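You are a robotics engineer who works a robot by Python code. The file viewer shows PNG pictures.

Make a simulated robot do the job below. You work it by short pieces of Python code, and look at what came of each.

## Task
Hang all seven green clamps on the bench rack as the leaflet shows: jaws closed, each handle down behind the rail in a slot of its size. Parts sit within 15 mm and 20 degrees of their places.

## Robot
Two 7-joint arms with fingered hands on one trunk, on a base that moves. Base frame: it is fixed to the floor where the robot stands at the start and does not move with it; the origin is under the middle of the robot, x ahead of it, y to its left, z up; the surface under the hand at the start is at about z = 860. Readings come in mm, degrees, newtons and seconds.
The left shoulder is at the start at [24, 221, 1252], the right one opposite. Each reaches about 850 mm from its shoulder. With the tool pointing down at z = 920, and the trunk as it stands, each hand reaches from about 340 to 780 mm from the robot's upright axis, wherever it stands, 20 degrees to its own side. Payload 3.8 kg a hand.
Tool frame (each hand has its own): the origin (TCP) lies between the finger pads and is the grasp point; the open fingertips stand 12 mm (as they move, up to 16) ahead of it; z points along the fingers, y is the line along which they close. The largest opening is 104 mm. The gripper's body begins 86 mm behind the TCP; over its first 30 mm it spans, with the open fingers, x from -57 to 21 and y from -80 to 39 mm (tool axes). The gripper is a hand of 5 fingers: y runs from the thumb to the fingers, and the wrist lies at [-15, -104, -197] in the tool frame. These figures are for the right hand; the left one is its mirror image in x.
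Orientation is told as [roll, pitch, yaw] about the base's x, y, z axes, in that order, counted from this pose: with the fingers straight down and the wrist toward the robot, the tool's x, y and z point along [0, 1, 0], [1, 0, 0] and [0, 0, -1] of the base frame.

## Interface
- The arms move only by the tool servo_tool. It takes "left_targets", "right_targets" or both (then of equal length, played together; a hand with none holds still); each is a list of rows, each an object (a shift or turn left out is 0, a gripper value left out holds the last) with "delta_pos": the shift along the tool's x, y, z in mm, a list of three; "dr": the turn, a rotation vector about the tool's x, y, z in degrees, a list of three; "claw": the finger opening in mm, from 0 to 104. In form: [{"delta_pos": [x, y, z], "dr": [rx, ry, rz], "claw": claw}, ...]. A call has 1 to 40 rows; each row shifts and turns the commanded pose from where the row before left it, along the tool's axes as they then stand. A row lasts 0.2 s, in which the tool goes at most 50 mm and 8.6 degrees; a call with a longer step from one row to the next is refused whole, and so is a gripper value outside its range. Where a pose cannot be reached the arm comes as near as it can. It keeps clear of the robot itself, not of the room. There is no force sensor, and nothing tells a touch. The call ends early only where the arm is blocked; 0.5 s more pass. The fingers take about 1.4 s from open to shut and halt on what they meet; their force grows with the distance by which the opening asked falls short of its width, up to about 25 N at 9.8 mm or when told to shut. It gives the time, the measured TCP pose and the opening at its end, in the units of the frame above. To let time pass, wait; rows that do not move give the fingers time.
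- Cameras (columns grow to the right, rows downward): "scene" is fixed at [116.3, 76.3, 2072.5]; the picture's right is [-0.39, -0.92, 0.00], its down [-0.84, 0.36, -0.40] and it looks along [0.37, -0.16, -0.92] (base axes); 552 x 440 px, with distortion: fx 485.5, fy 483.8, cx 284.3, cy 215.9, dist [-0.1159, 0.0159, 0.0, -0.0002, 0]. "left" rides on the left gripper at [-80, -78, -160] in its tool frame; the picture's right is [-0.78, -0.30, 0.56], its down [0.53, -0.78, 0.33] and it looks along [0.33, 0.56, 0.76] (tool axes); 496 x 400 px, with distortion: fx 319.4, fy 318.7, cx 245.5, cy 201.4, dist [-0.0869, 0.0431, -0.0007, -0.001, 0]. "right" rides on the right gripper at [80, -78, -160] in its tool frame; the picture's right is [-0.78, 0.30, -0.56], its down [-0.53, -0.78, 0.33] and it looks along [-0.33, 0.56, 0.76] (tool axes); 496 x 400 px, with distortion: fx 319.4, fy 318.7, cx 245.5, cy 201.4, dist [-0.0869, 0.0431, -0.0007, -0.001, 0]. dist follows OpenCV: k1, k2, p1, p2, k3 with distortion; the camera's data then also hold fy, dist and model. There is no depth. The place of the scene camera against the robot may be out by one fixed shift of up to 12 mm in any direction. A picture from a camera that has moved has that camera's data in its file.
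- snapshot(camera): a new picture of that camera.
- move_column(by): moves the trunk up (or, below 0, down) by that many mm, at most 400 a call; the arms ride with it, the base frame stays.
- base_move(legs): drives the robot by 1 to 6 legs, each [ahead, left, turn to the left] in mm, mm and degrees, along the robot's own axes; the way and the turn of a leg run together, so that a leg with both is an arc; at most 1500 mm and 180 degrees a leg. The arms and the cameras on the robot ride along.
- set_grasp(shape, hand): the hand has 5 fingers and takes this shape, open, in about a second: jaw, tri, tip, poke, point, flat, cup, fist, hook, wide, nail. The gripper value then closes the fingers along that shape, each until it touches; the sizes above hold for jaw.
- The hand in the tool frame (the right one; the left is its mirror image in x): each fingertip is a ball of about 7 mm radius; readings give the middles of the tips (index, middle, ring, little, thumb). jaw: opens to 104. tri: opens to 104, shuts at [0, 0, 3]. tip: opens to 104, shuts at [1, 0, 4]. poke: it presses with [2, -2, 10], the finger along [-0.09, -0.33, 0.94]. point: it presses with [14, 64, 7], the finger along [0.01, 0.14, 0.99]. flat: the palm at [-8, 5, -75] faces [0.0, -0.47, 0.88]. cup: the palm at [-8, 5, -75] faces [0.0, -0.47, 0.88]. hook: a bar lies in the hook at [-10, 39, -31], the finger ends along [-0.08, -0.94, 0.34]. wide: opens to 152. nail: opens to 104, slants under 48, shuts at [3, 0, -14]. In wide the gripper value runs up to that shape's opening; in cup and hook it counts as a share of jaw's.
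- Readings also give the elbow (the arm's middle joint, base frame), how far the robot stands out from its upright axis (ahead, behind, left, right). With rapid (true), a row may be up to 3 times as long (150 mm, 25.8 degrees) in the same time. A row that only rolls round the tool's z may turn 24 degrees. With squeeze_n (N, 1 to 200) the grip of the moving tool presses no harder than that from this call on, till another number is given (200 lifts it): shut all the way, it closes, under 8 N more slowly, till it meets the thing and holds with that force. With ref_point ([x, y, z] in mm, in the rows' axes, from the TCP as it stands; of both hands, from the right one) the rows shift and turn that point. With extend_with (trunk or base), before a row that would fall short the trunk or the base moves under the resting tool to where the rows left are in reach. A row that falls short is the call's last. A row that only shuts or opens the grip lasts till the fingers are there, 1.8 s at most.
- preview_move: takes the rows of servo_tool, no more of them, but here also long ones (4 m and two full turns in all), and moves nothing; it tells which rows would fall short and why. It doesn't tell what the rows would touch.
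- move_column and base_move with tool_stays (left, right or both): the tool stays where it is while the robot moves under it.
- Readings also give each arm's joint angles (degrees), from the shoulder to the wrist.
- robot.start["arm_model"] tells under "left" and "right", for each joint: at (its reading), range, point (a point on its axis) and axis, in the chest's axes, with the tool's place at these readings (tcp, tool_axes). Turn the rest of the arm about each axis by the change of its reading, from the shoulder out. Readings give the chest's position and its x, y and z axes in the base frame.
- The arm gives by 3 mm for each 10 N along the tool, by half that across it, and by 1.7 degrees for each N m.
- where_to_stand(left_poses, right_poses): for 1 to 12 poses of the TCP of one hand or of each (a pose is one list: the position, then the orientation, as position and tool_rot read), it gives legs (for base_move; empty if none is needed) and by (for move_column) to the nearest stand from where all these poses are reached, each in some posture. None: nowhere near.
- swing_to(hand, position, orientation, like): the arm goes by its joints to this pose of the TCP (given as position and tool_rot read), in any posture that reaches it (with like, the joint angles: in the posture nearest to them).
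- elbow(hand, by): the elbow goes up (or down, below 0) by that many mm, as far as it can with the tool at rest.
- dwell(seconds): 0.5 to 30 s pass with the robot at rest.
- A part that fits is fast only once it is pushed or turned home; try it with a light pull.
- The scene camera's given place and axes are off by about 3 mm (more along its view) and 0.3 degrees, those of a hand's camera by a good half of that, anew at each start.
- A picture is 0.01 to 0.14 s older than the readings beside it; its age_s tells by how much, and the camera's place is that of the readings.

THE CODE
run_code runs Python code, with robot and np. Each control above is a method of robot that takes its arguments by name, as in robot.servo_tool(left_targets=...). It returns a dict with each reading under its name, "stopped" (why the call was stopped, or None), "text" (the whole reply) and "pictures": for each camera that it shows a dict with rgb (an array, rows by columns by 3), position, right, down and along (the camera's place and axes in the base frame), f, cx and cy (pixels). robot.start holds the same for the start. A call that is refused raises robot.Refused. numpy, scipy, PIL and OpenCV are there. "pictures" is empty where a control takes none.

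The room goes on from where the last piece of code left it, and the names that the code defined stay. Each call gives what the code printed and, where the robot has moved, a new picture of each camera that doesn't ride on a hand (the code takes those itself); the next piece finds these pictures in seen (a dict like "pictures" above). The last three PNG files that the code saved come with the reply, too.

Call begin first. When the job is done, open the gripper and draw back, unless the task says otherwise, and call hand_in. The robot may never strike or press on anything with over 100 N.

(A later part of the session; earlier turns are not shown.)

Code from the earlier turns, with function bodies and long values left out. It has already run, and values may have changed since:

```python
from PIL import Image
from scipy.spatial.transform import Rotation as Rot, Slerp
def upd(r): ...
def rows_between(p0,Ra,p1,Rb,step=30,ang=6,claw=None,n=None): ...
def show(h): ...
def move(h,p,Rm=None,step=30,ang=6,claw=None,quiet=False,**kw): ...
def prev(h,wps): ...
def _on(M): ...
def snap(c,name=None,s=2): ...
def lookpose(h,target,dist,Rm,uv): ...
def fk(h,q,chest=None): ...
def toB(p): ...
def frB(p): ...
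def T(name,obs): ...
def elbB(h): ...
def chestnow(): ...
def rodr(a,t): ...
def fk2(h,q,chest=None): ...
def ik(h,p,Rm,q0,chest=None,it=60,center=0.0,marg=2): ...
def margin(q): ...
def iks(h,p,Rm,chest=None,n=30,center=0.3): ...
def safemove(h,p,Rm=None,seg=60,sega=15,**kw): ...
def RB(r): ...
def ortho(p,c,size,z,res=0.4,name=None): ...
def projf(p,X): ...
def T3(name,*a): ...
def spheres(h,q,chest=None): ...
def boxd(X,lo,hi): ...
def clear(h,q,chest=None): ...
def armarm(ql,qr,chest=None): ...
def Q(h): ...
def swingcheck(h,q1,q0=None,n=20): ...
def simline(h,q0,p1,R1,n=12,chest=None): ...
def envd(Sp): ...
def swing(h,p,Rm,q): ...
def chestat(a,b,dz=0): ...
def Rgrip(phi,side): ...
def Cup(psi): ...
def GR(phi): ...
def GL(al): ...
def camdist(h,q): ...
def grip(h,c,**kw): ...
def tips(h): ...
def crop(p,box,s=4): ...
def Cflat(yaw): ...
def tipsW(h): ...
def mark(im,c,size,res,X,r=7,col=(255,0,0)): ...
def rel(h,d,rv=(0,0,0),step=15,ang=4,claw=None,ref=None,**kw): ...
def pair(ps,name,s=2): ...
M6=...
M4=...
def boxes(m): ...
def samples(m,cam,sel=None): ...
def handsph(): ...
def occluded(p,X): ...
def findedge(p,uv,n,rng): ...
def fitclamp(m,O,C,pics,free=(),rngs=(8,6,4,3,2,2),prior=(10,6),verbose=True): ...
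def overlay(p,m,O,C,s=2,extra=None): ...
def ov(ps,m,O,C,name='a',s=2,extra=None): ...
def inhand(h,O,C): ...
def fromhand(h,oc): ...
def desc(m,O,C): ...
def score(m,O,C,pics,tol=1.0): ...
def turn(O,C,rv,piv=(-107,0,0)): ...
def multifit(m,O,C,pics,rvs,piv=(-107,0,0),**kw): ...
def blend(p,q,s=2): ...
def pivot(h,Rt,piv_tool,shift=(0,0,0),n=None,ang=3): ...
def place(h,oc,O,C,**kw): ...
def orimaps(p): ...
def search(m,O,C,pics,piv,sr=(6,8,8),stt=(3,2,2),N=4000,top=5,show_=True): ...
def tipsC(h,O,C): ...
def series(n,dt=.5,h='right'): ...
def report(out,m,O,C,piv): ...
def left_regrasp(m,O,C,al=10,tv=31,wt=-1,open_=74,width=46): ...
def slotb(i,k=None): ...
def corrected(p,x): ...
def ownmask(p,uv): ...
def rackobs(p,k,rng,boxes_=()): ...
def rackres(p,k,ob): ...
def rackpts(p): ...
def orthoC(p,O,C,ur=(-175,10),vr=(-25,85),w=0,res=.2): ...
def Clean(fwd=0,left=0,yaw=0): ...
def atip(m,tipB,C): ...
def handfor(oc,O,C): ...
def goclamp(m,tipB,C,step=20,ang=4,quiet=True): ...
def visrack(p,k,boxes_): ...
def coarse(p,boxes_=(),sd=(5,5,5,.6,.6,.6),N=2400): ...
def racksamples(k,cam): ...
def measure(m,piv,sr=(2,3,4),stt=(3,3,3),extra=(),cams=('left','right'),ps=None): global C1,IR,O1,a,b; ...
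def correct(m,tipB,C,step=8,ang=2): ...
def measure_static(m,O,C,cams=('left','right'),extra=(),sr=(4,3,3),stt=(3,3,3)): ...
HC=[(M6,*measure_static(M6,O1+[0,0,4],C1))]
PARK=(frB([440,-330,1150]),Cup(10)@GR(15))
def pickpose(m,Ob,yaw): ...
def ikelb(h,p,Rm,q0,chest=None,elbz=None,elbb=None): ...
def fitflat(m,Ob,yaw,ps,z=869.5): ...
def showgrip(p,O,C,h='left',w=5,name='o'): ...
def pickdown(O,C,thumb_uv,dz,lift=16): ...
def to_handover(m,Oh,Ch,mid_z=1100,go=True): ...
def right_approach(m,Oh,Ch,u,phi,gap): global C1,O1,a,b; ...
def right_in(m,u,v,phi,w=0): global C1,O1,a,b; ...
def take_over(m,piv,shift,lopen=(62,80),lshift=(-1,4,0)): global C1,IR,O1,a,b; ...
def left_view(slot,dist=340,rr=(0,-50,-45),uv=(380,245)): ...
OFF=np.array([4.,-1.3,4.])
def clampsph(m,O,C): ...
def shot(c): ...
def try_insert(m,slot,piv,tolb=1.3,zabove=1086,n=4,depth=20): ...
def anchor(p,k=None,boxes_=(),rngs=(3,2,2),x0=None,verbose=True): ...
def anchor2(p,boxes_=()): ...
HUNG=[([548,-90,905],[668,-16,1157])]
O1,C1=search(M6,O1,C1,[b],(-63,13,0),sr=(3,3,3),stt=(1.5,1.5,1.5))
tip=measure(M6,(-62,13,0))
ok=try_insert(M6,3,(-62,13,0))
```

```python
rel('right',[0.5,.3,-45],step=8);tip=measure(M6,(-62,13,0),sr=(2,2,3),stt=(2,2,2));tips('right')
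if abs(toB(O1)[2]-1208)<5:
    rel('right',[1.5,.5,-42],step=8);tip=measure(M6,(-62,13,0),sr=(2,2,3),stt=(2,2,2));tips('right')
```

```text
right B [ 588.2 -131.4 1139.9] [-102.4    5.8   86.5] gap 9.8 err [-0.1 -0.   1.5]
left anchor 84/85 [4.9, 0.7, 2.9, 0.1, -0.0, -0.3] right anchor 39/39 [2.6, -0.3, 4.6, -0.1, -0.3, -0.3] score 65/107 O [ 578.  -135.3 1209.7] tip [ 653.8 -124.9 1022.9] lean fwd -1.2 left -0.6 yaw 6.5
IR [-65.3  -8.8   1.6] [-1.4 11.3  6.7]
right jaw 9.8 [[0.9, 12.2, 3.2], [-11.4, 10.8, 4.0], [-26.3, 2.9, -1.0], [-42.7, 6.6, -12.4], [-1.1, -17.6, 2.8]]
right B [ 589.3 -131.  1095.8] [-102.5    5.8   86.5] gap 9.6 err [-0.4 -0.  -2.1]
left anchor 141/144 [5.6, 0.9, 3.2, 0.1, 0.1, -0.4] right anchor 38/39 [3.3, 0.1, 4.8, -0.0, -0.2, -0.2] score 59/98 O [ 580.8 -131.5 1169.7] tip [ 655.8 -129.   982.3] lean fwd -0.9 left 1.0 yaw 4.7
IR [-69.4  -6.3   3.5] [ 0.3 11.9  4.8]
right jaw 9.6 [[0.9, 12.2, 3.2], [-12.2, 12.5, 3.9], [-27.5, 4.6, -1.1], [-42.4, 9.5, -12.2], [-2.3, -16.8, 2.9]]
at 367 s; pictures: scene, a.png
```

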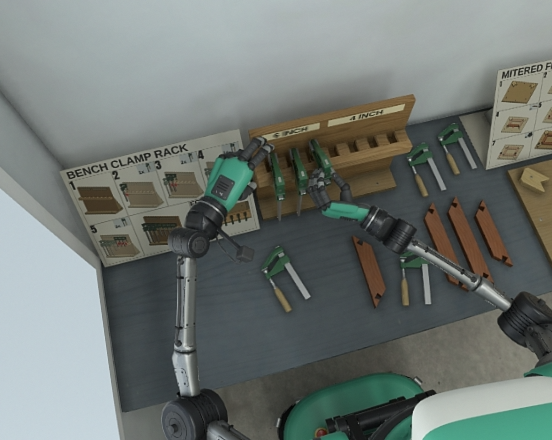

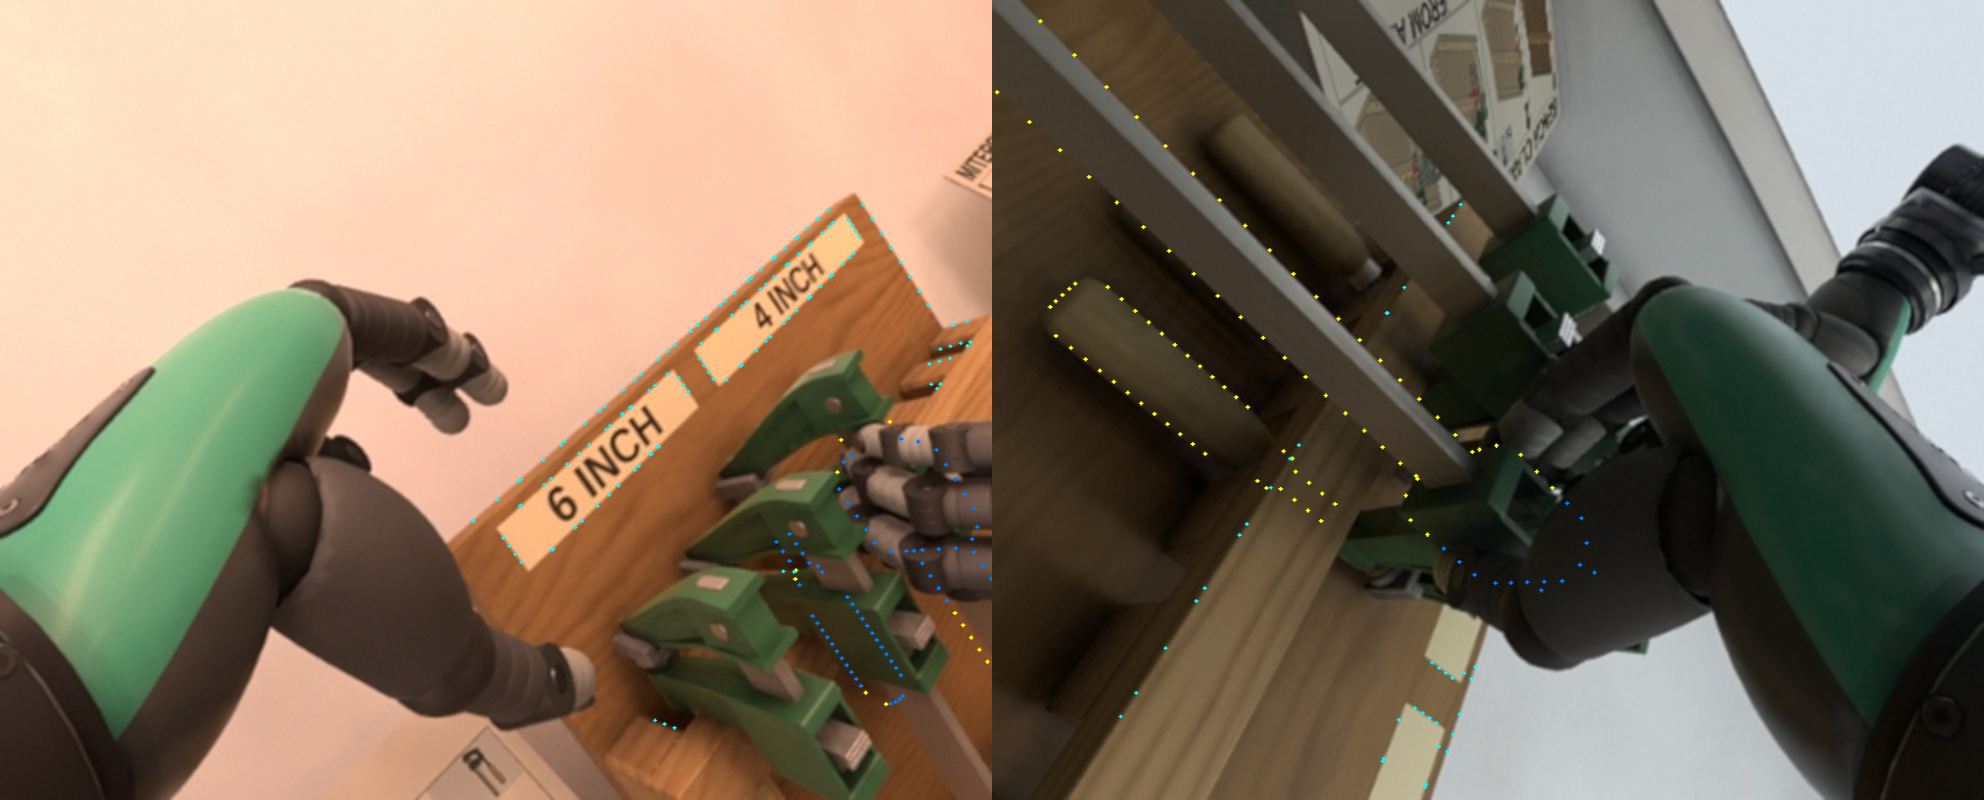

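```python
rel('right',[0.5,1,-8],[0,-1.5,0],ref=O1+C1@np.array([-73,42,0])-frB(OFF),step=4,ang=1)
tip=measure(M6,(-62,13,0),sr=(2,2,3),stt=(2,2,2));tips('right')
rel('right',[0,0,-6],step=3)
tip=measure(M6,(-62,13,0),sr=(2,2,3),stt=(2,2,2));tips('right')
```

```text
right B [ 590.2 -129.4 1087.2] [-103.9    6.    86.6] gap 9.6 err [0.4 0.5 0.2]
left anchor 144/147 [5.2, 0.8, 3.4, 0.1, 0.1, -0.4] right anchor 39/39 [2.6, 0.6, 6.6, -0.0, -0.2, -0.2] score 62/93 O [ 580.3 -129.5 1162.3] tip [ 653.5 -129.8  974.2] lean fwd -0.4 left 2.1 yaw 5.4
IR [-68.8  -6.6   4.6] [-0.4 13.9  4. ]
right jaw 9.6 [[0.9, 12.2, 3.2], [-12.2, 12.5, 3.9], [-27.5, 4.6, -1.1], [-42.3, 8.3, -13.6], [-2.3, -16.8, 2.9]]
right B [ 589.8 -129.2 1081.5] [-103.9    6.    86.5] gap 9.6 err [-0.4  0.2  0.3]
left anchor 144/147 [5.3, 0.7, 3.4, 0.1, 0.1, -0.4] right anchor 41/41 [1.7, -0.2, 6.2, 0.0, -0.2, -0.2] score 63/98 O [ 579.  -129.3 1154.5] tip [ 656.4 -128.   968. ] lean fwd -1.6 left 1.5 yaw 4.9
IR [-67.   -5.5   4.2] [ 0.1 12.6  4.4]
right jaw 9.6 [[0.9, 12.2, 3.2], [-12.2, 12.5, 3.9], [-27.5, 4.6, -1.1], [-42.3, 8.3, -13.6], [-2.3, -16.8, 2.9]]
at 369 s; pictures: scene, a.png
```

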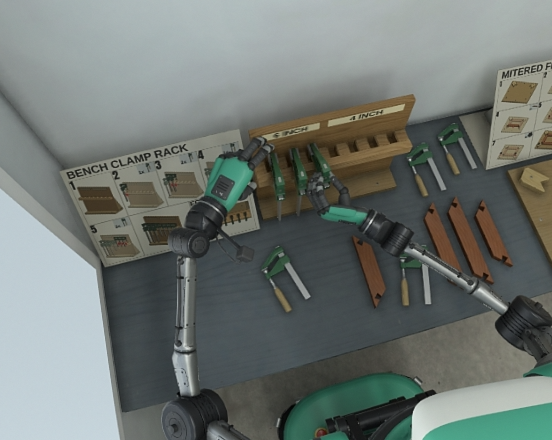

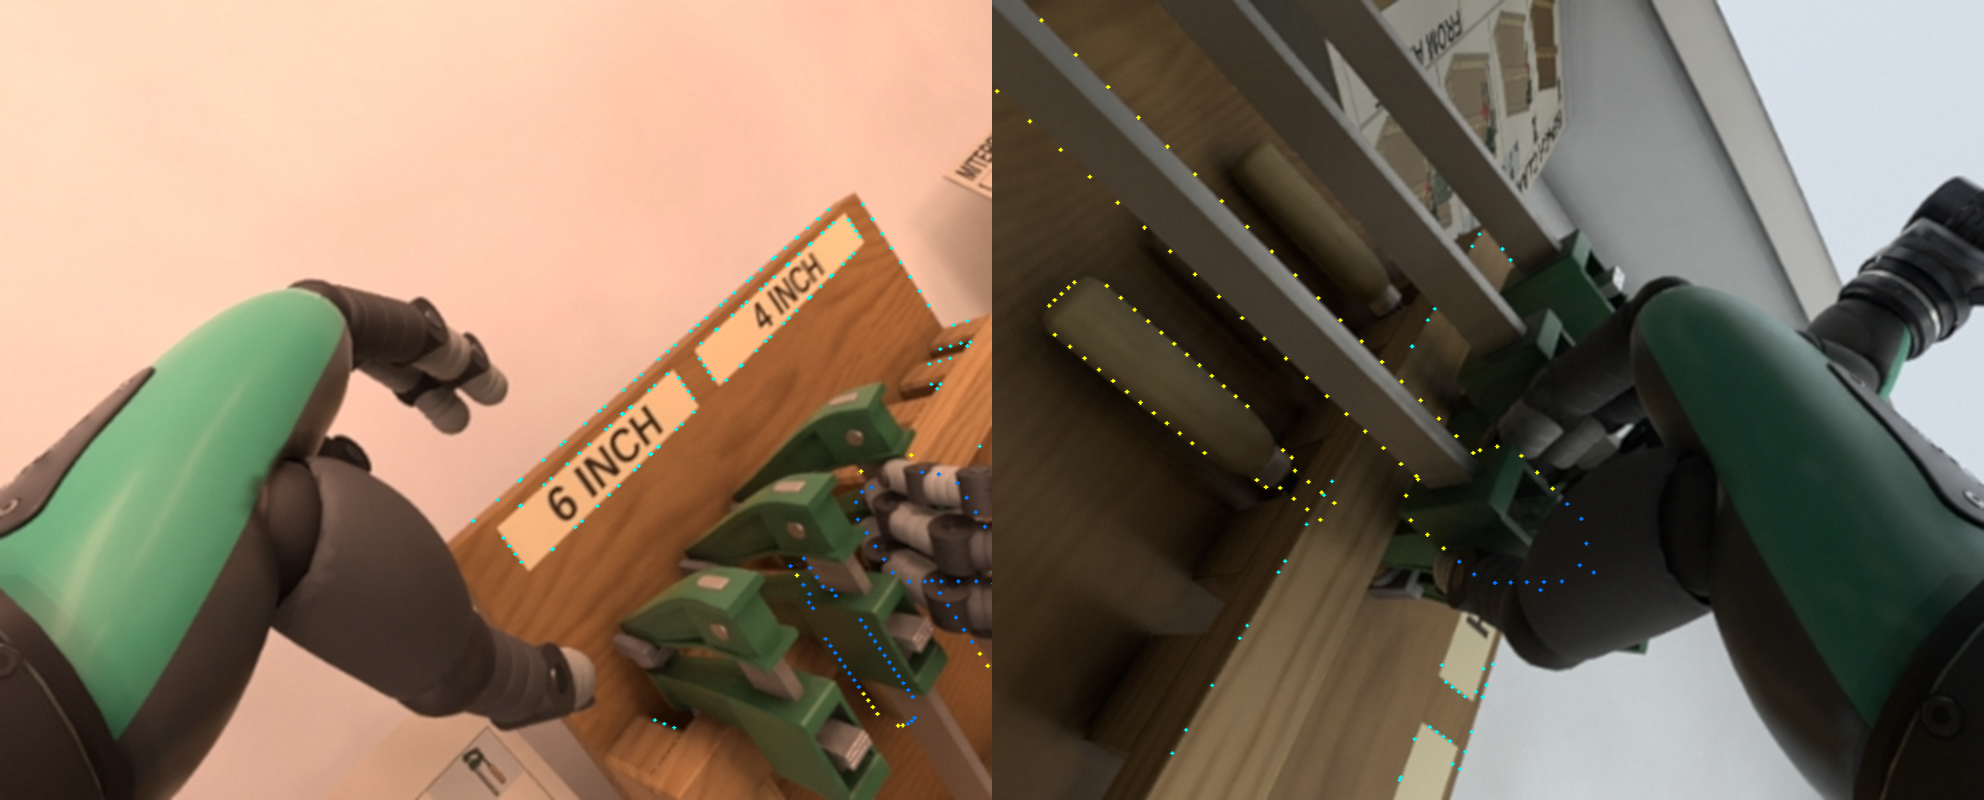

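```python
rel('right',[0,0,-2],step=2)
rows=[{'delta_pos':[0,dy,0],'claw':c} for c,dy in zip((10,14,18,22,26),(0,-1.5,-2,-1.5,-.5))]+[{}]
def release(cl=(12,15,18,22,26),dy=(0,-1.5,-2,-1.5,-.5)):
    rows=[{'delta_pos':[0,d,0],'claw':c} for c,d in zip(cl,dy)]+[{'delta_pos':[0,0,0]}]*2
    upd(robot.servo_tool(right_targets=rows));tips('right')
release(cl=(10,14,18,22,26))
rel('right',[-22,-2,0],step=6)
Os,Cs=measure_static(M6,frB([579,slotb(3),1151]),Clean(-2.3,0,3))
```

```text
right B [ 589.2 -129.  1080.2] [-103.9    6.1   86.5] gap 9.6 err [-0.6  0.2  0.7]
right jaw 26.6 [[5.8, 20.3, 3.8], [-11.4, 20.5, 4.8], [-26.8, 21.1, 0.1], [-41.8, 22.5, -12.1], [0.0, -21.5, 2.9]]
right B [ 570.2 -136.3 1080.9] [-104.     6.1   86.5] gap 26.5 err [2.6 0.2 1. ]
left anchor 148/151 [4.2, 0.3, 2.7, 0.1, 0.1, -0.3] right anchor 44/44 [2.5, 0.9, 5.5, -0.1, -0.3, -0.2] score 81/114 O [ 578.7 -131.6 1154.2] tip [ 658.6 -126.1  968.8] lean fwd -2.5 left 0.9 yaw 6.6
at 373 s; pictures: scene, a.png
```

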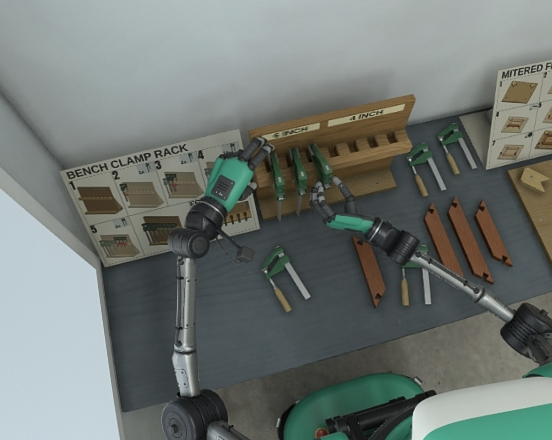

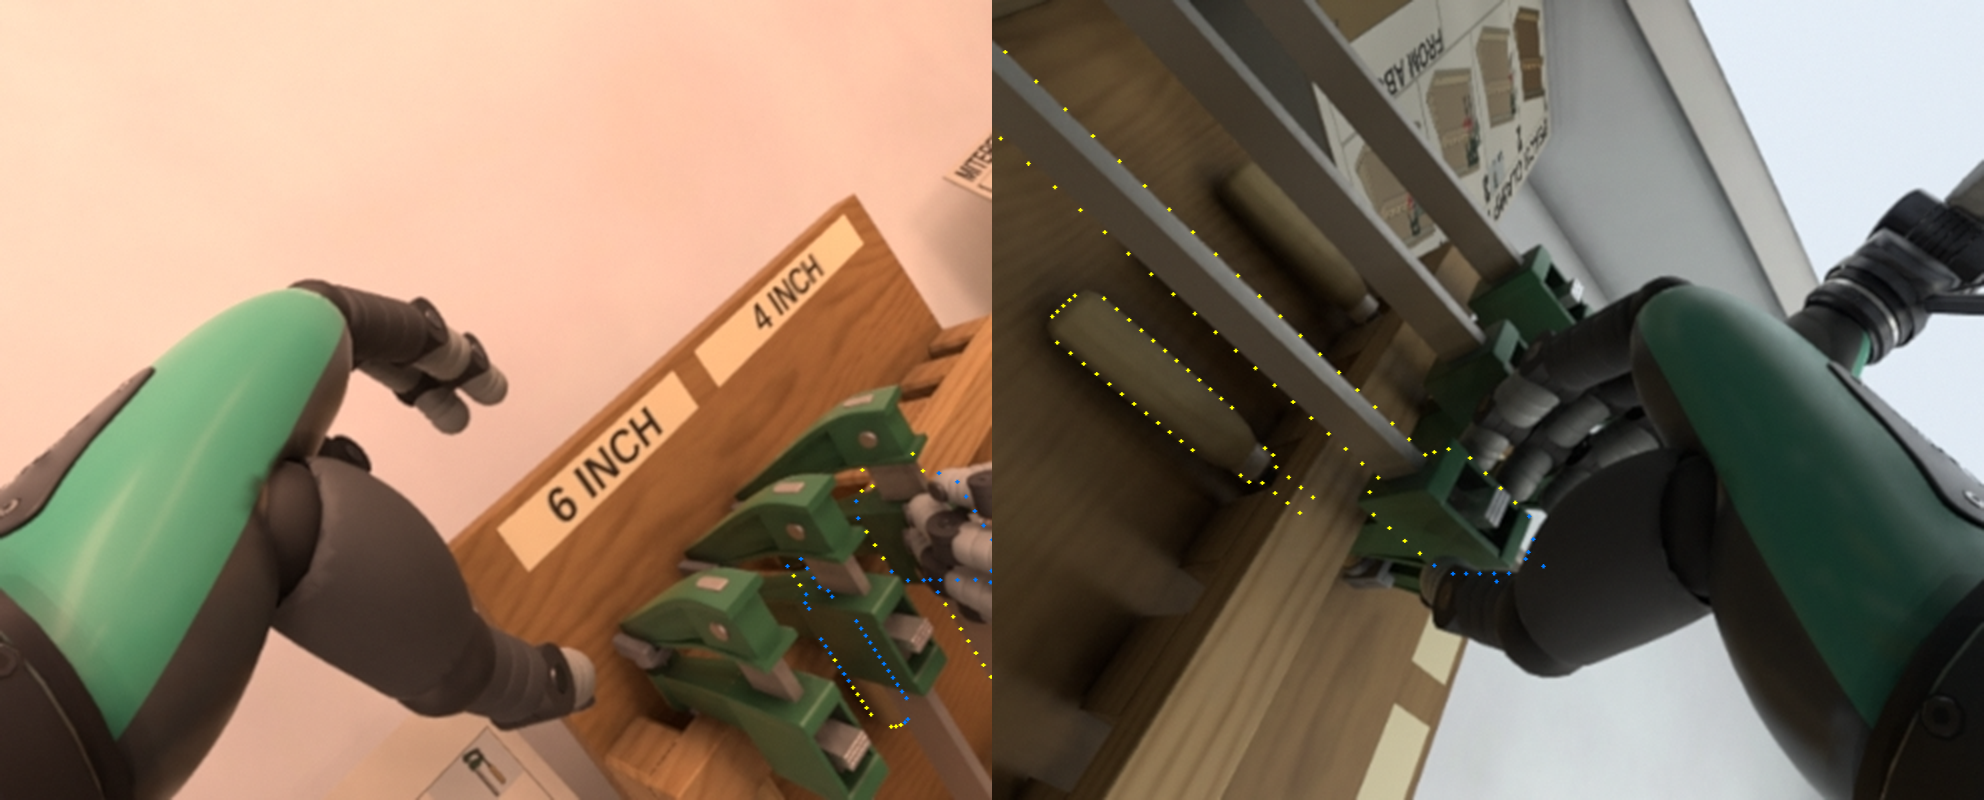

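```python
print(((tipsW('right')+frB(OFF)-Os)@Cs).round(1).tolist())
rel('right',[-4,0,0],claw=21);rel('right',[0,11,0],step=2);rel('right',[0,-2,0],claw=26)
rel('right',[-30,-2,0],step=8);rel('right',[-65,-20,30])
Os,Cs=measure_static(M6,frB([579,slotb(3),1151]),Clean(-2.3,0,0))
```

```text
[[-75.8, -2.5, 15.5], [-58.8, -5.0, 17.3], [-44.8, -12.6, 19.4], [-32.7, -27.5, 22.3], [-66.7, -5.8, -25.6]]
right B [ 563.  -135.3 1080.8] [-104.     6.1   86.5] gap 22.6 err [-3.2  1.  -0.1]
right B [ 562.7 -128.4 1080.5] [-104.     6.1   86.5] gap 18.0 err [-0.3 -4.1 -0.3]
right B [ 563.7 -128.2 1080.9] [-104.     6.1   86.5] gap 22.2 err [1.  2.2 0.4]
right B [ 534.  -130.2 1081.8] [-104.     6.1   86.5] gap 24.3 err [ 0.3 -0.   0.9]
right B [ 469.7 -148.7 1112. ] [-104.     6.1   86.5] gap 24.3 err [0.8 1.5 0.2]
left anchor 149/152 [4.3, 0.2, 2.6, 0.1, 0.1, -0.3] right anchor 56/56 [2.5, 0.0, 5.2, -0.1, -0.2, -0.2] score 75/103 O [ 579.8 -125.7 1151. ] tip [ 658.5 -129.9  965.2] lean fwd -2.0 left 0.7 yaw -1.6
at 379 s; pictures: scene, a.png
```

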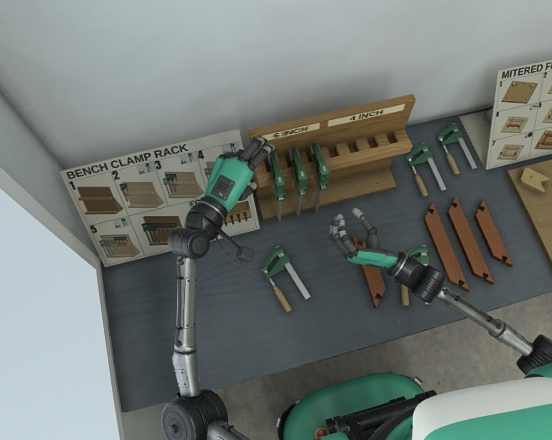

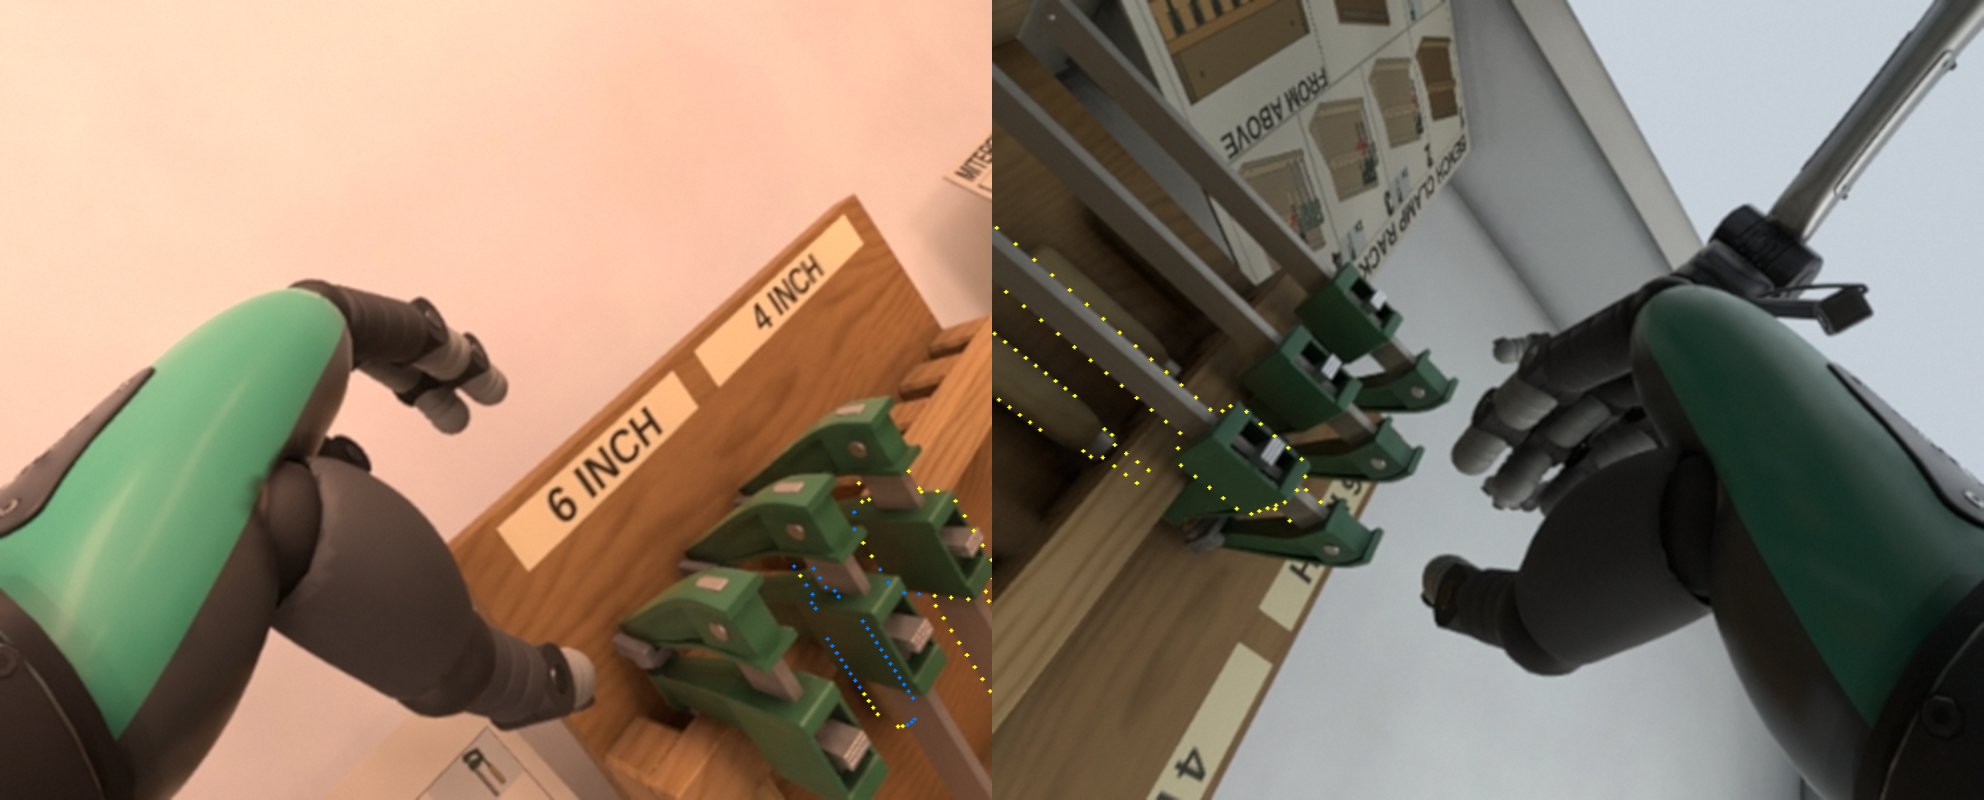

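```python
print(HC[0]);HC.append((M6,Os,Cs));HUNG[:]=[([548,-138,905],[668,-16,1157])]
print(PARK[0],toB(PARK[0]));print(M4);print(M6)
```

```text
({'Lb': 244.5, 'bw': 9.5, 'bt': 2.9, 'b0': -87.2, 'b1': -47.0, 'bv0': -16.0, 'bv1': 19.5, 'bk': 8.7, 'vh': 72.3, 'Lh': 188.5, 'r': 10.0, 'h0': -128.0, 's0': -101.0, 's1': -82.0, 'sr': 3.8, 'f0': -110.0, 'f1': -104.0, 'fr': 6.5, 'j0': -26.5, 'jv0': -14.5, 'jv1': 13.0, 'jk': 7.5}, array([ 568.9, -108.8, 1150.6]), array([[-0. ,  1. ,  0.2],
       [ 0. , -0.2,  1. ],
       [ 1. ,  0. , -0. ]]))
[ 389.1 -388.7 1150. ] [ 440. -330. 1150.]
{'Lb': 156.0, 'bw': 7.3, 'bt': 2.1, 'b0': -50.0, 'b1': -28.0, 'bv0': -11.7, 'bv1': 11.2, 'bk': 5.8, 'vh': 56.8, 'Lh': 162.5, 'r': 8.0, 'h0': -110.0, 's0': -87.0, 's1': -67.0, 'sr': 3.2, 'f0': -94.0, 'f1': -89.0, 'fr': 5.0, 'j0': -18.5, 'jv0': -11.0, 'jv1': 10.0, 'jk': 5.5}
{'Lb': 244.5, 'bw': 9.5, 'bt': 2.9, 'b0': -87.2, 'b1': -47.0, 'bv0': -16.0, 'bv1': 19.5, 'bk': 8.7, 'vh': 72.3, 'Lh': 188.5, 'r': 10.0, 'h0': -128.0, 's0': -101.0, 's1': -82.0, 'sr': 3.8, 'f0': -110.0, 'f1': -104.0, 'fr': 6.5, 'j0': -26.5, 'jv0': -14.5, 'jv1': 13.0, 'jk': 7.5}
at 379 s; pictures: none, as the robot has not moved
```

```python
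safemove('right',*PARK,seg=110,sega=20)
upd(robot.elbow(hand='left',by=-90));print(Q('left'),elbB('left'))
pi_=frB([490,150,1080]);Ri=RB([0,-15,10])
q=ikelb('left',pi_,Ri,[30,40,-20,110,15,-70,30],elbb=280)[0];print(q);print(swingcheck('left',q))
p,R=pickpose(M4,(524,-5),16);print(toB(p))
q2=simline('left',q,p+[0,0,50],R);q3=simline('left',q2,p,R)
```

```text
right [ 389.  -387.1 1151. ] [-74.5   0.3  92. ] gap 24.3 q [  38.4   84.3  -41.   130.2  102.8  -12.2 -101. ] elb [ -75.  -667.3 1229.3] t 381.7
   err [-0.1  1.6  1. ] 0.6
[ 43.1  17.4   3.1  89.   73.4 -62.1 -40.9] [ 173.6  150.2 1060.2]
[ 29.4  50.2 -14.5 116.8  29.3 -79.1  38.1]
{'table': 112, 'lwall': 100, 'rack': 50, 'hung0': 34} arm-arm 298 tcp box [ 490.    13.2 1080. ] [ 584.  150. 1205.]
34
[480.   10.5 871.5]
left line: q [ 33.4  24.8 -37.  101.    5.  -93.5  61.6] err 0.0 margin 21 clear (30, 'table') elbow [ 128.4  167.  1030.6]
left line: q [ 30.2  24.5 -38.9  96.3   2.6 -86.6  64. ] err 0.0 margin 22 clear (-21, 'table') elbow [ 116.   164.7 1021.2]
at 383 s; pictures: scene
```

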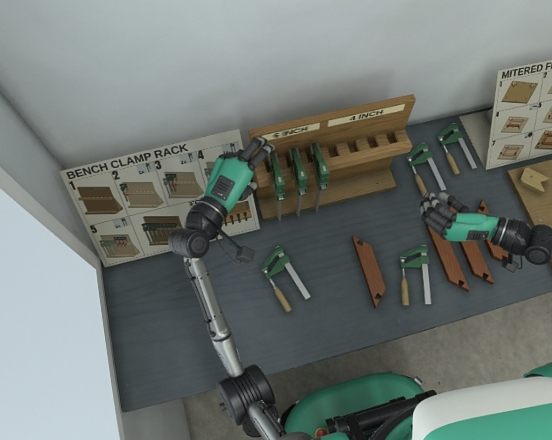

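```python
grip('left',62);swing('left',pi_,Ri,q);print(elbB('left'))
p,R=pickpose(M4,(524,-5),16)
safemove('left',p+[0,0,50],R,seg=90,sega=20);tips('left')
l=shot('left');Oc,Cc=fitflat(M4,(524,-5),16,[l],z=867.5)
print(((tipsW('left')-Oc)@Cc).round(1).tolist())
im=showgrip(l,Oc,Cc);im2=overlay(l,M4,Oc,Cc,2);print(im.shape,im2.shape)
Image.fromarray(im).save('a.png');Image.fromarray(im2).save('b.png')
```

```text
left [ 505.9   79.8 1080. ] [ -0.2 -15.1   1.8] gap 61.2 q [ 30.9  54.5 -17.7 116.9  31.7 -76.6  41.3] elb [ 116.8  278.6 1111.7] t 386.6
[  76.4  292.3 1111.7]
left [476.5 -57.2 921. ] [ 0.2  0.  19.8] gap 61.2 q [ 35.3  27.3 -40.1 101.1   7.7 -93.2  64.2] elb [ 154.   154.4 1036.3] t 389.6
   err [-0.2  0.1 -0.5] 0.2
left tri 61.2 [[-8.9, 38.5, 3.7], [7.7, 37.0, 3.7], [25.6, -7.7, -54.5], [36.7, -7.7, -61.4], [0.2, -39.0, 3.6]]
score 50/64 O [525.2  -1.  856.7] tip [353.7   8.4 867.7] lean fwd 73.8 left 16.1 yaw 105.9
flat [525.2  -1.  856.7] yaw 16.1
[[-3.2, 28.1, 58.3], [-8.0, 44.0, 56.7], [-57.5, 57.1, 112.3], [-60.0, 68.5, 118.1], [-80.9, 20.9, 56.2]]
(725, 650, 3) (800, 992, 3)
at 390 s; pictures: scene, a.png, b.png
```

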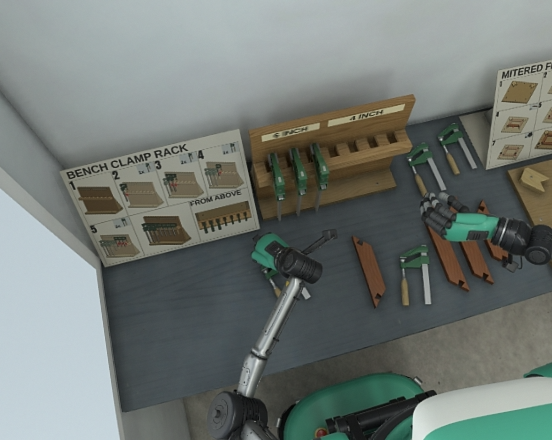

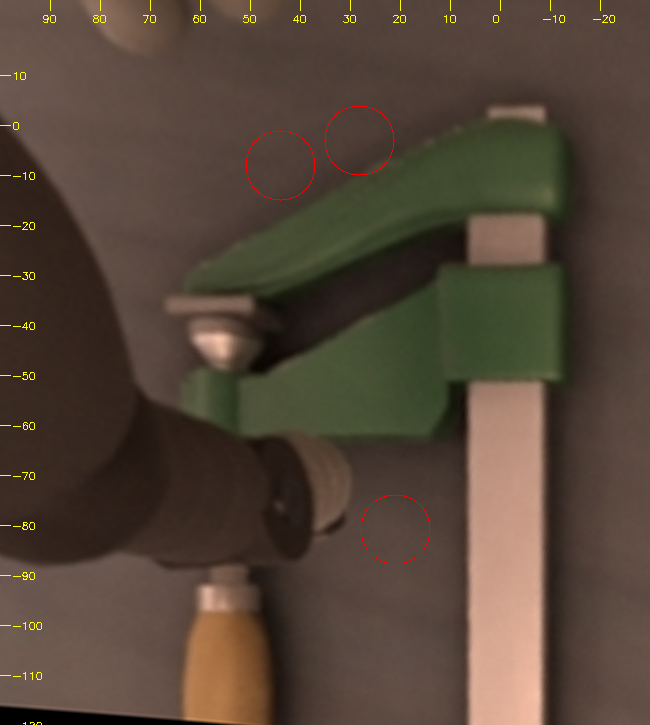

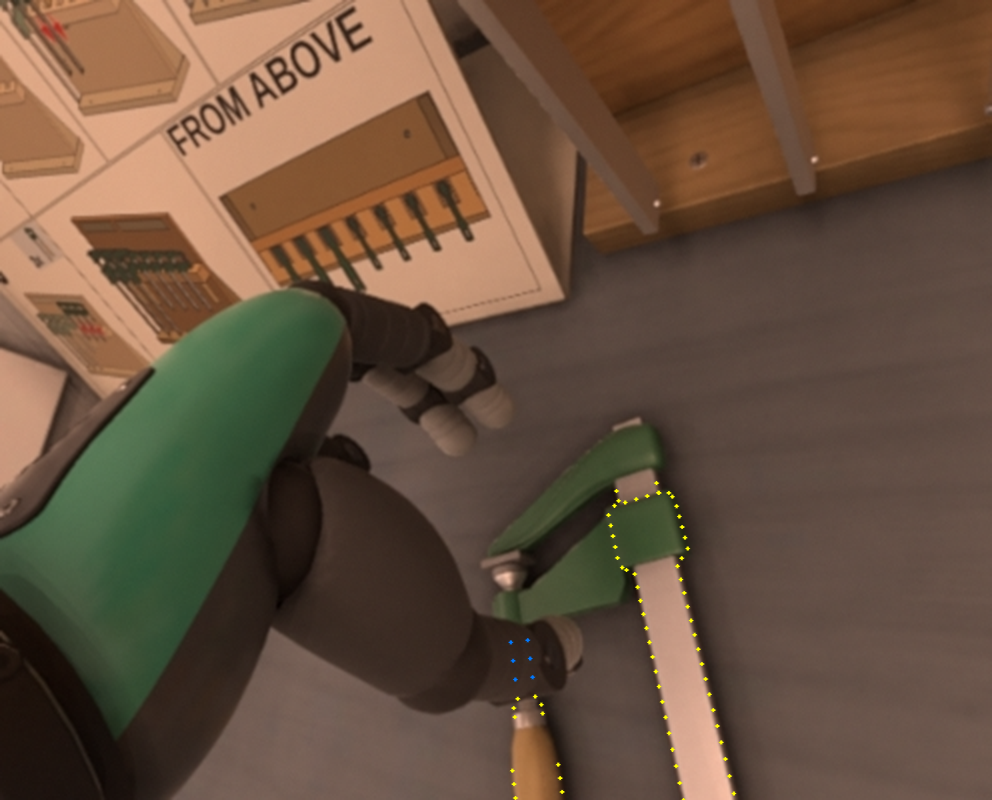

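```python
from scipy.optimize import minimize
def fitplane(m,Ob,yaw,ps,z=866,tilt=0,sd=(5,5,3),N=3000):
    rng=np.random.default_rng(0);pre=[]
    def mk(x):
        C=Cflat(x[2])@Rot.from_rotvec([0,tilt,0],degrees=True).as_matrix();return frB([x[0],x[1],z]),C
    O,C=mk([Ob[0],Ob[1],yaw])
    for p in ps:
        Pn,Tn,_=samples(m,(np.array(p['position'])-O)@C);ok=~occluded(p,Pn@C.T+O);pre.append((p,Pn[ok],Tn[ok],orimaps(p)))
    def ev(Xs,sig):
        OC=[mk(x) for x in Xs];Os=np.array([o for o,c in OC]);Rs=np.array([c for o,c in OC]);sc=np.zeros(len(Xs))
        for p,Pn,Tn,om in pre:
            X=np.einsum('nij,kj->nki',Rs,Pn)+Os[:,None];uv=projf(p,X.reshape(-1,3));t=projf(p,(X+np.einsum('nij,kj->nki',Rs,Tn)).reshape(-1,3))-uv
            k=np.round((np.arctan2(t[:,0],-t[:,1])%np.pi)/(np.pi/12)).astype(int)%12;H,W=om.shape[1:];ins=(uv[:,0]>1)&(uv[:,0]<W-2)&(uv[:,1]>1)&(uv[:,1]<H-2)
            d=om[k,np.clip(np.round(uv[:,1]).astype(int),0,H-1),np.clip(np.round(uv[:,0]).astype(int),0,W-1)]
            sc+=np.where(ins,np.exp(-.5*(d/sig)**2),.45).reshape(len(Xs),-1).sum(1)
        return sc
    sd=np.array(sd,float);Xs=np.array([Ob[0],Ob[1],yaw])+rng.normal(size=(N,3))*sd
    for sig,k in((4,.3),(3,.15),(2,.07),(1.5,0)):
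        sc=ev(Xs,sig);i=np.argsort(-sc)[:20]
        if k: Xs=np.r_[Xs[i],np.repeat(Xs[i],40,0)+rng.normal(size=(800,3))*sd*k]
    x=Xs[i[:8]].mean(0);print('plane z',z,'fit',x.round(1),'score %.1f/%d'%(sc[i[0]],sum(len(q[1]) for q in pre)));return mk(x)
for z in(858,861,864,867): Oc,Cc=fitplane(M4,(524,-3),16,[l],z=z,tilt=0.8)
Oc,Cc=fitplane(M4,(524,-3),16,[l],z=864,tilt=0.8)
print(((tipsW('left')-Oc)@Cc).round(1).tolist())
Image.fromarray(showgrip(l,Oc,Cc)).save('a.png');Image.fromarray(overlay(l,M4,Oc,Cc,2)).save('b.png')
```

```text
plane z 858 fit [526.   -1.   15.8] score 68.0/106
plane z 861 fit [525.1  -2.4  15.7] score 67.2/106
plane z 864 fit [524.3  -3.8  15.5] score 68.4/106
plane z 867 fit [523.8  -4.7  15.6] score 70.0/106
plane z 864 fit [524.3  -3.8  15.5] score 68.4/106
[[-0.3, 25.3, 53.3], [-5.3, 41.2, 53.3], [-53.6, 48.8, 110.9], [-56.1, 59.6, 117.8], [-77.9, 17.5, 52.3]]
at 390 s; pictures: a.png, b.png
```

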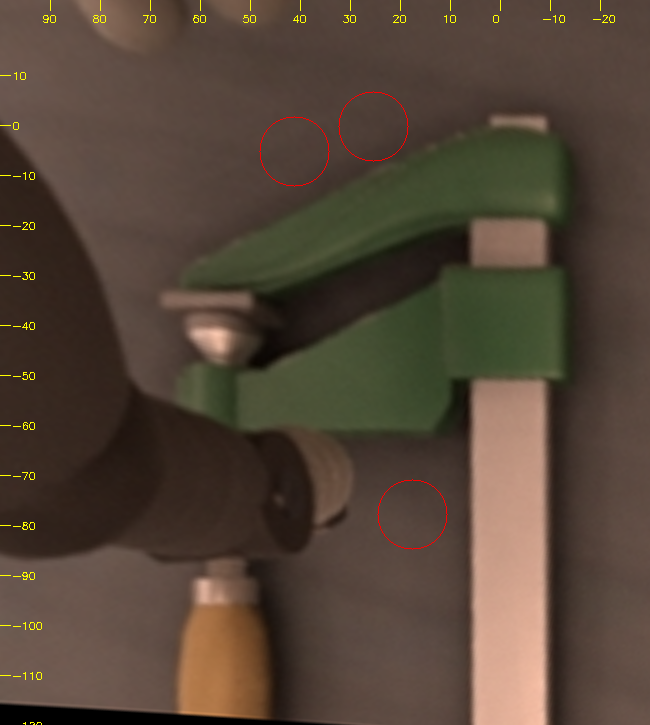

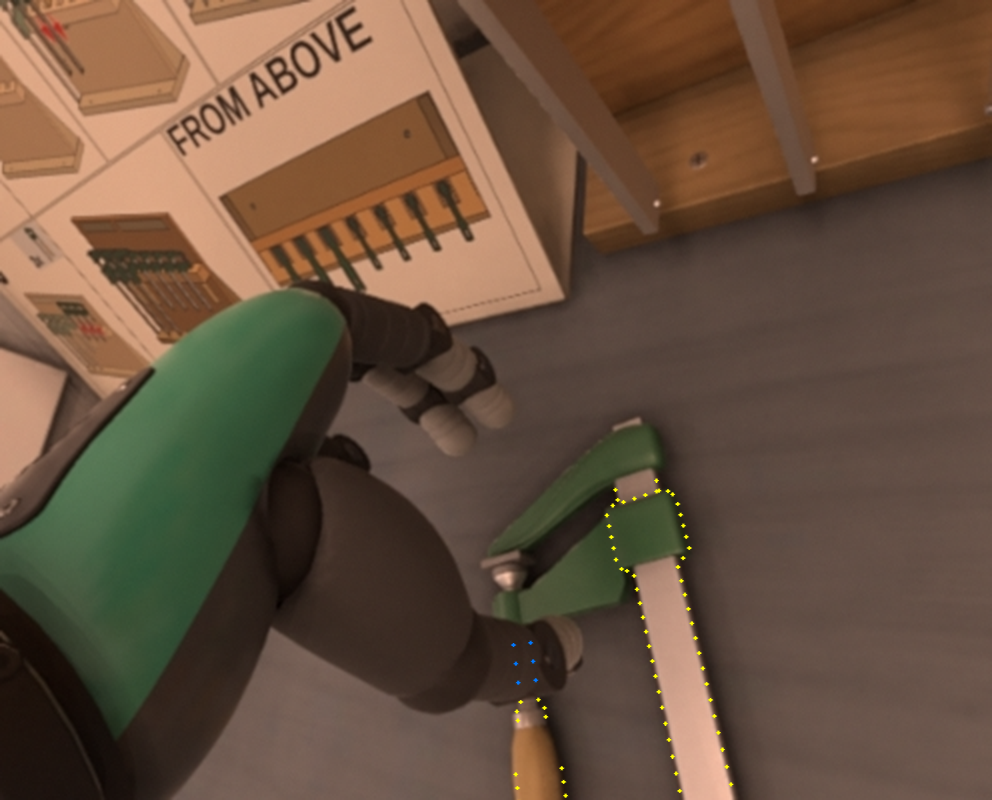

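```python
th_=((tipsW('left')-Oc)@Cc)[4];d=toB(Cflat(15.5)@np.array([-75-th_[0],21-th_[1],0]));print(d)
rel('left',[d[0],d[1],-32]);rel('left',[0,0,-14],step=6);tips('left')
rel('left',[0,0,-3],step=2);tips('left')
p1=shot('left');Oc2,Cc2=fitplane(M4,(524,-3),16,[p1],z=864,tilt=0.8)
print(((tipsW('left')-Oc2)@Cc2).round(1).tolist())
Image.fromarray(crop(p1,(150,110,430,400),3)).save('a.png')
```

```text
[1.9 4.2 0. ]
left B [482.3  13.2 888.5] [ 0.1  0.  19.8] gap 61.2 err [ 0.5 -1.5 -0.5]
left B [481.7  15.9 875.7] [ 0.1  0.  19.8] gap 61.2 err [-0.6  2.7  1.2]
left tri 61.2 [[-8.9, 38.5, 3.7], [7.7, 37.0, 3.7], [25.6, -7.7, -54.5], [36.7, -7.7, -61.4], [0.2, -39.0, 3.6]]
left B [481.3  14.6 872.4] [ 0.1  0.  19.8] gap 61.2 err [-0.3 -1.4 -0.3]
left tri 61.2 [[-8.9, 38.5, 3.7], [8.4, 38.1, 3.6], [25.6, -7.7, -54.5], [36.7, -7.7, -61.4], [0.2, -39.0, 3.6]]
plane z 864 fit [525.   -3.7  15.3] score 65.8/103
[[2.1, 28.9, 4.7], [-2.1, 45.7, 4.8], [-51.3, 52.3, 62.2], [-53.8, 63.1, 69.1], [-75.5, 20.8, 3.7]]
at 392 s; pictures: scene, a.png
```

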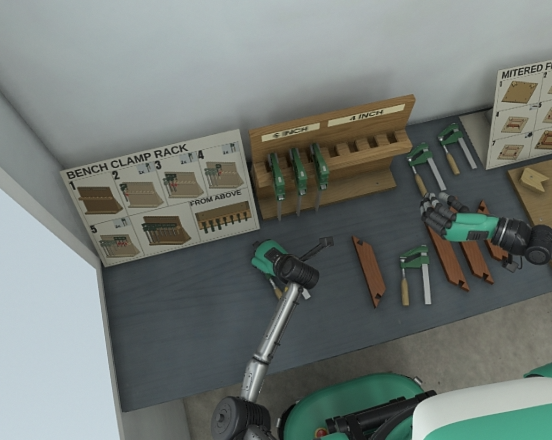

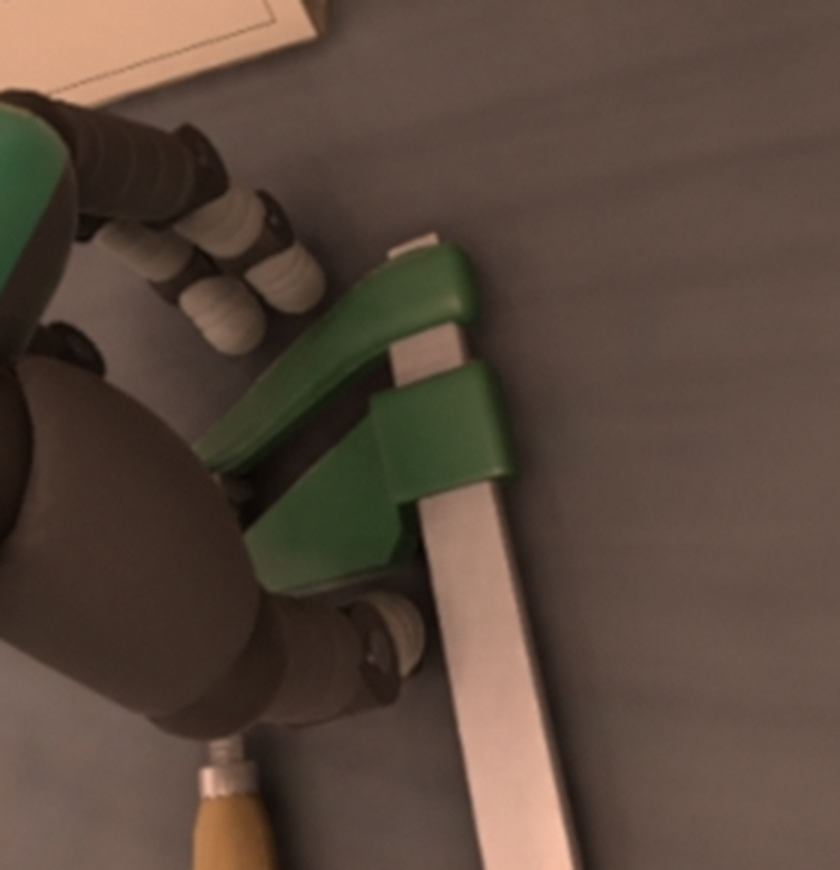

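```python
for i in range(3):
    rel('left',[0,0,-1.5],step=2);tips('left')
```

```text
left B [481.3  14.4 870.6] [-0.1 -0.1 19.6] gap 61.6 err [-0.1 -0.2 -0.3]
left tri 61.6 [[-8.9, 38.5, 3.7], [7.8, 38.2, 3.3], [25.6, -7.7, -54.5], [36.7, -7.7, -61.4], [0.2, -39.0, 3.6]]
left B [481.6  13.9 870.7] [ 0.  -0.2 19.7] gap 61.6 err [ 0.4 -0.5  1.6]
left tri 61.6 [[-8.9, 38.5, 3.7], [8.9, 38.3, 4.2], [25.6, -7.7, -54.5], [36.7, -7.7, -61.4], [0.2, -39.0, 3.6]]
left B [481.1  14.6 871.9] [ 0.  -0.4 19.7] gap 61.7 err [-0.5  0.7  2.7]
left tri 61.7 [[-8.9, 38.5, 3.7], [9.4, 37.3, 3.8], [25.6, -7.7, -54.5], [36.7, -7.7, -61.4], [0.7, -39.9, 2.9]]
at 394 s; pictures: scene
```

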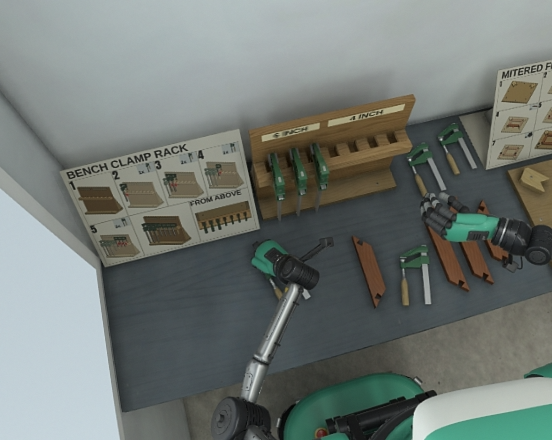

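```python
rel('left',[0,0,3.2],step=2);p1=shot('left')
grip('left',0,squeeze_n=7);tips('left');grip('left',0,squeeze_n=200);tips('left');p2=shot('left')
rel('left',[0,0,16],step=4);p3=shot('left');tips('left')
Image.fromarray(np.hstack([crop(p,(150,110,430,400),2) for p in(p1,p2,p3)])).save('a.png')
```

```text
left B [481.3  15.  871.8] [ 0.1 -0.2 19.7] gap 61.4 err [ 0.2  0.3 -3.3]
left tri 48.8 [[-8.5, 31.8, 3.6], [8.3, 27.5, 3.6], [25.6, -7.7, -54.5], [36.7, -7.7, -61.4], [-0.3, -35.7, 2.7]]
left tri 41.7 [[-7.9, 29.5, 3.4], [9.7, 25.5, 2.3], [25.4, -6.6, -59.1], [35.7, -8.2, -65.6], [-0.1, -31.8, 3.2]]
left B [481.9  14.9 887.9] [ 0.1 -0.1 19.9] gap 39.8 err [0.9 0.  0.2]
left tri 39.8 [[-7.9, 29.5, 3.4], [8.6, 24.3, 3.7], [25.3, -5.6, -65.6], [36.5, -6.5, -70.1], [-0.1, -31.8, 3.2]]
at 398 s; pictures: scene, a.png
```

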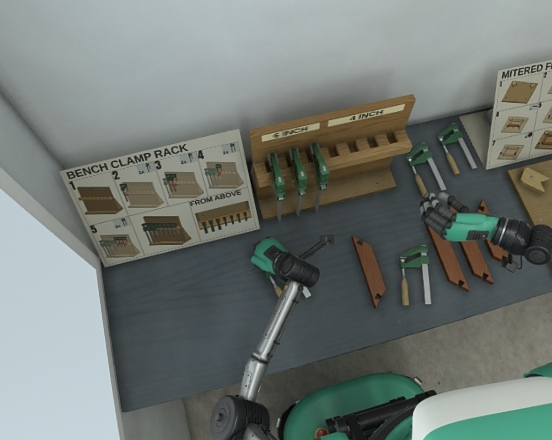

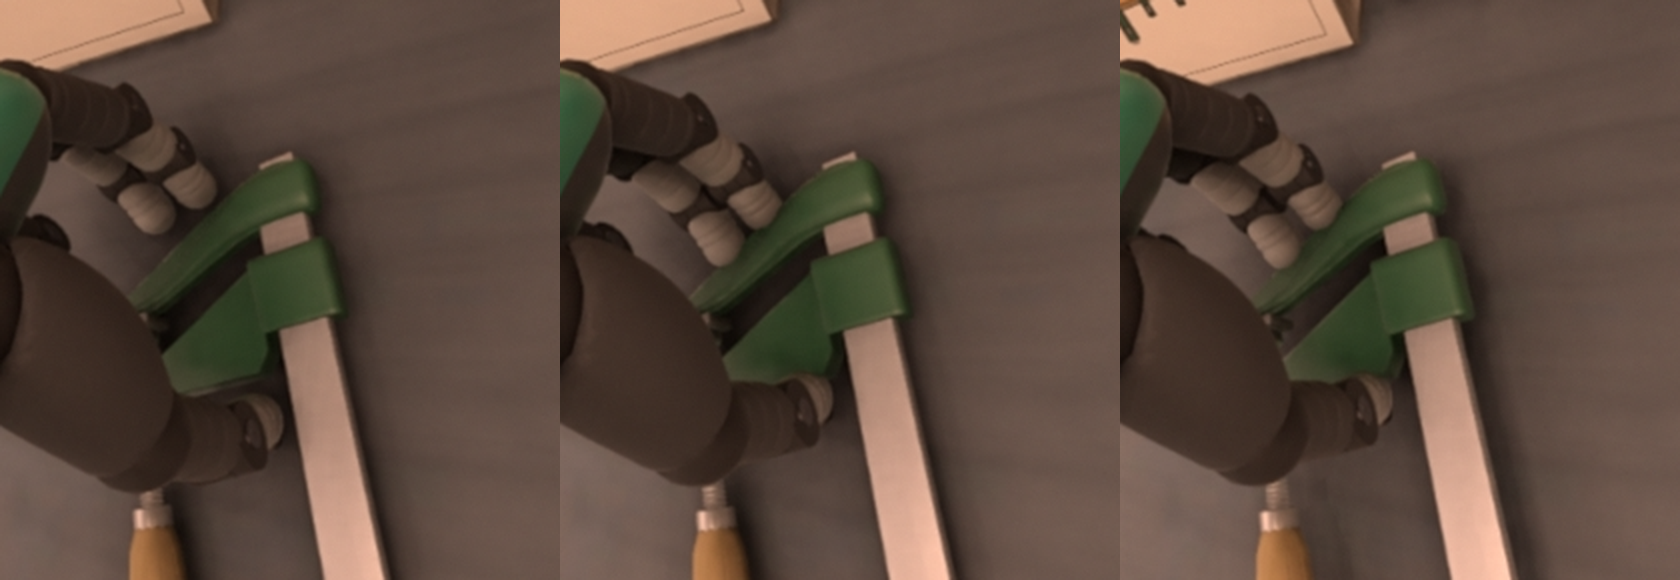

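```python
upd(robot.dwell(seconds=1.5));tips('left');p4=shot('left')
Image.fromarray(np.hstack([crop(p,(150,110,430,400),2) for p in(p3,p4)])).save('a.png')
Ch=Cup(22);Oh=frB([440,-80,1180]);IL=to_handover(M4,Oh,Ch,go=False)
```

```text
left tri 38.6 [[-7.9, 29.5, 3.4], [7.7, 25.1, 3.6], [25.3, -5.6, -65.6], [36.5, -6.5, -70.1], [-0.1, -31.8, 3.2]]
left line: q [ 37.2  27.5 -37.7 104.4   9.3 -98.   62. ] err 0.1 margin 17 clear (1, 'table') elbow [ 139.3  178.6 1046.3]
left line: q [ 17.7  44.7 -20.9 130.   18.  -49.3  59.4] err 0.0 margin 14 clear (36, 'hung0') elbow [  51.   257.3 1053. ]
left line: q [ 27.9  43.5 -37.8  92.8  14.2  46.6  59.6] err 0.0 margin 15 clear (34, 'hung0') elbow [  85.2  247.4 1060.4]
ok True armarm 203
at 399 s; pictures: scene, a.png
```

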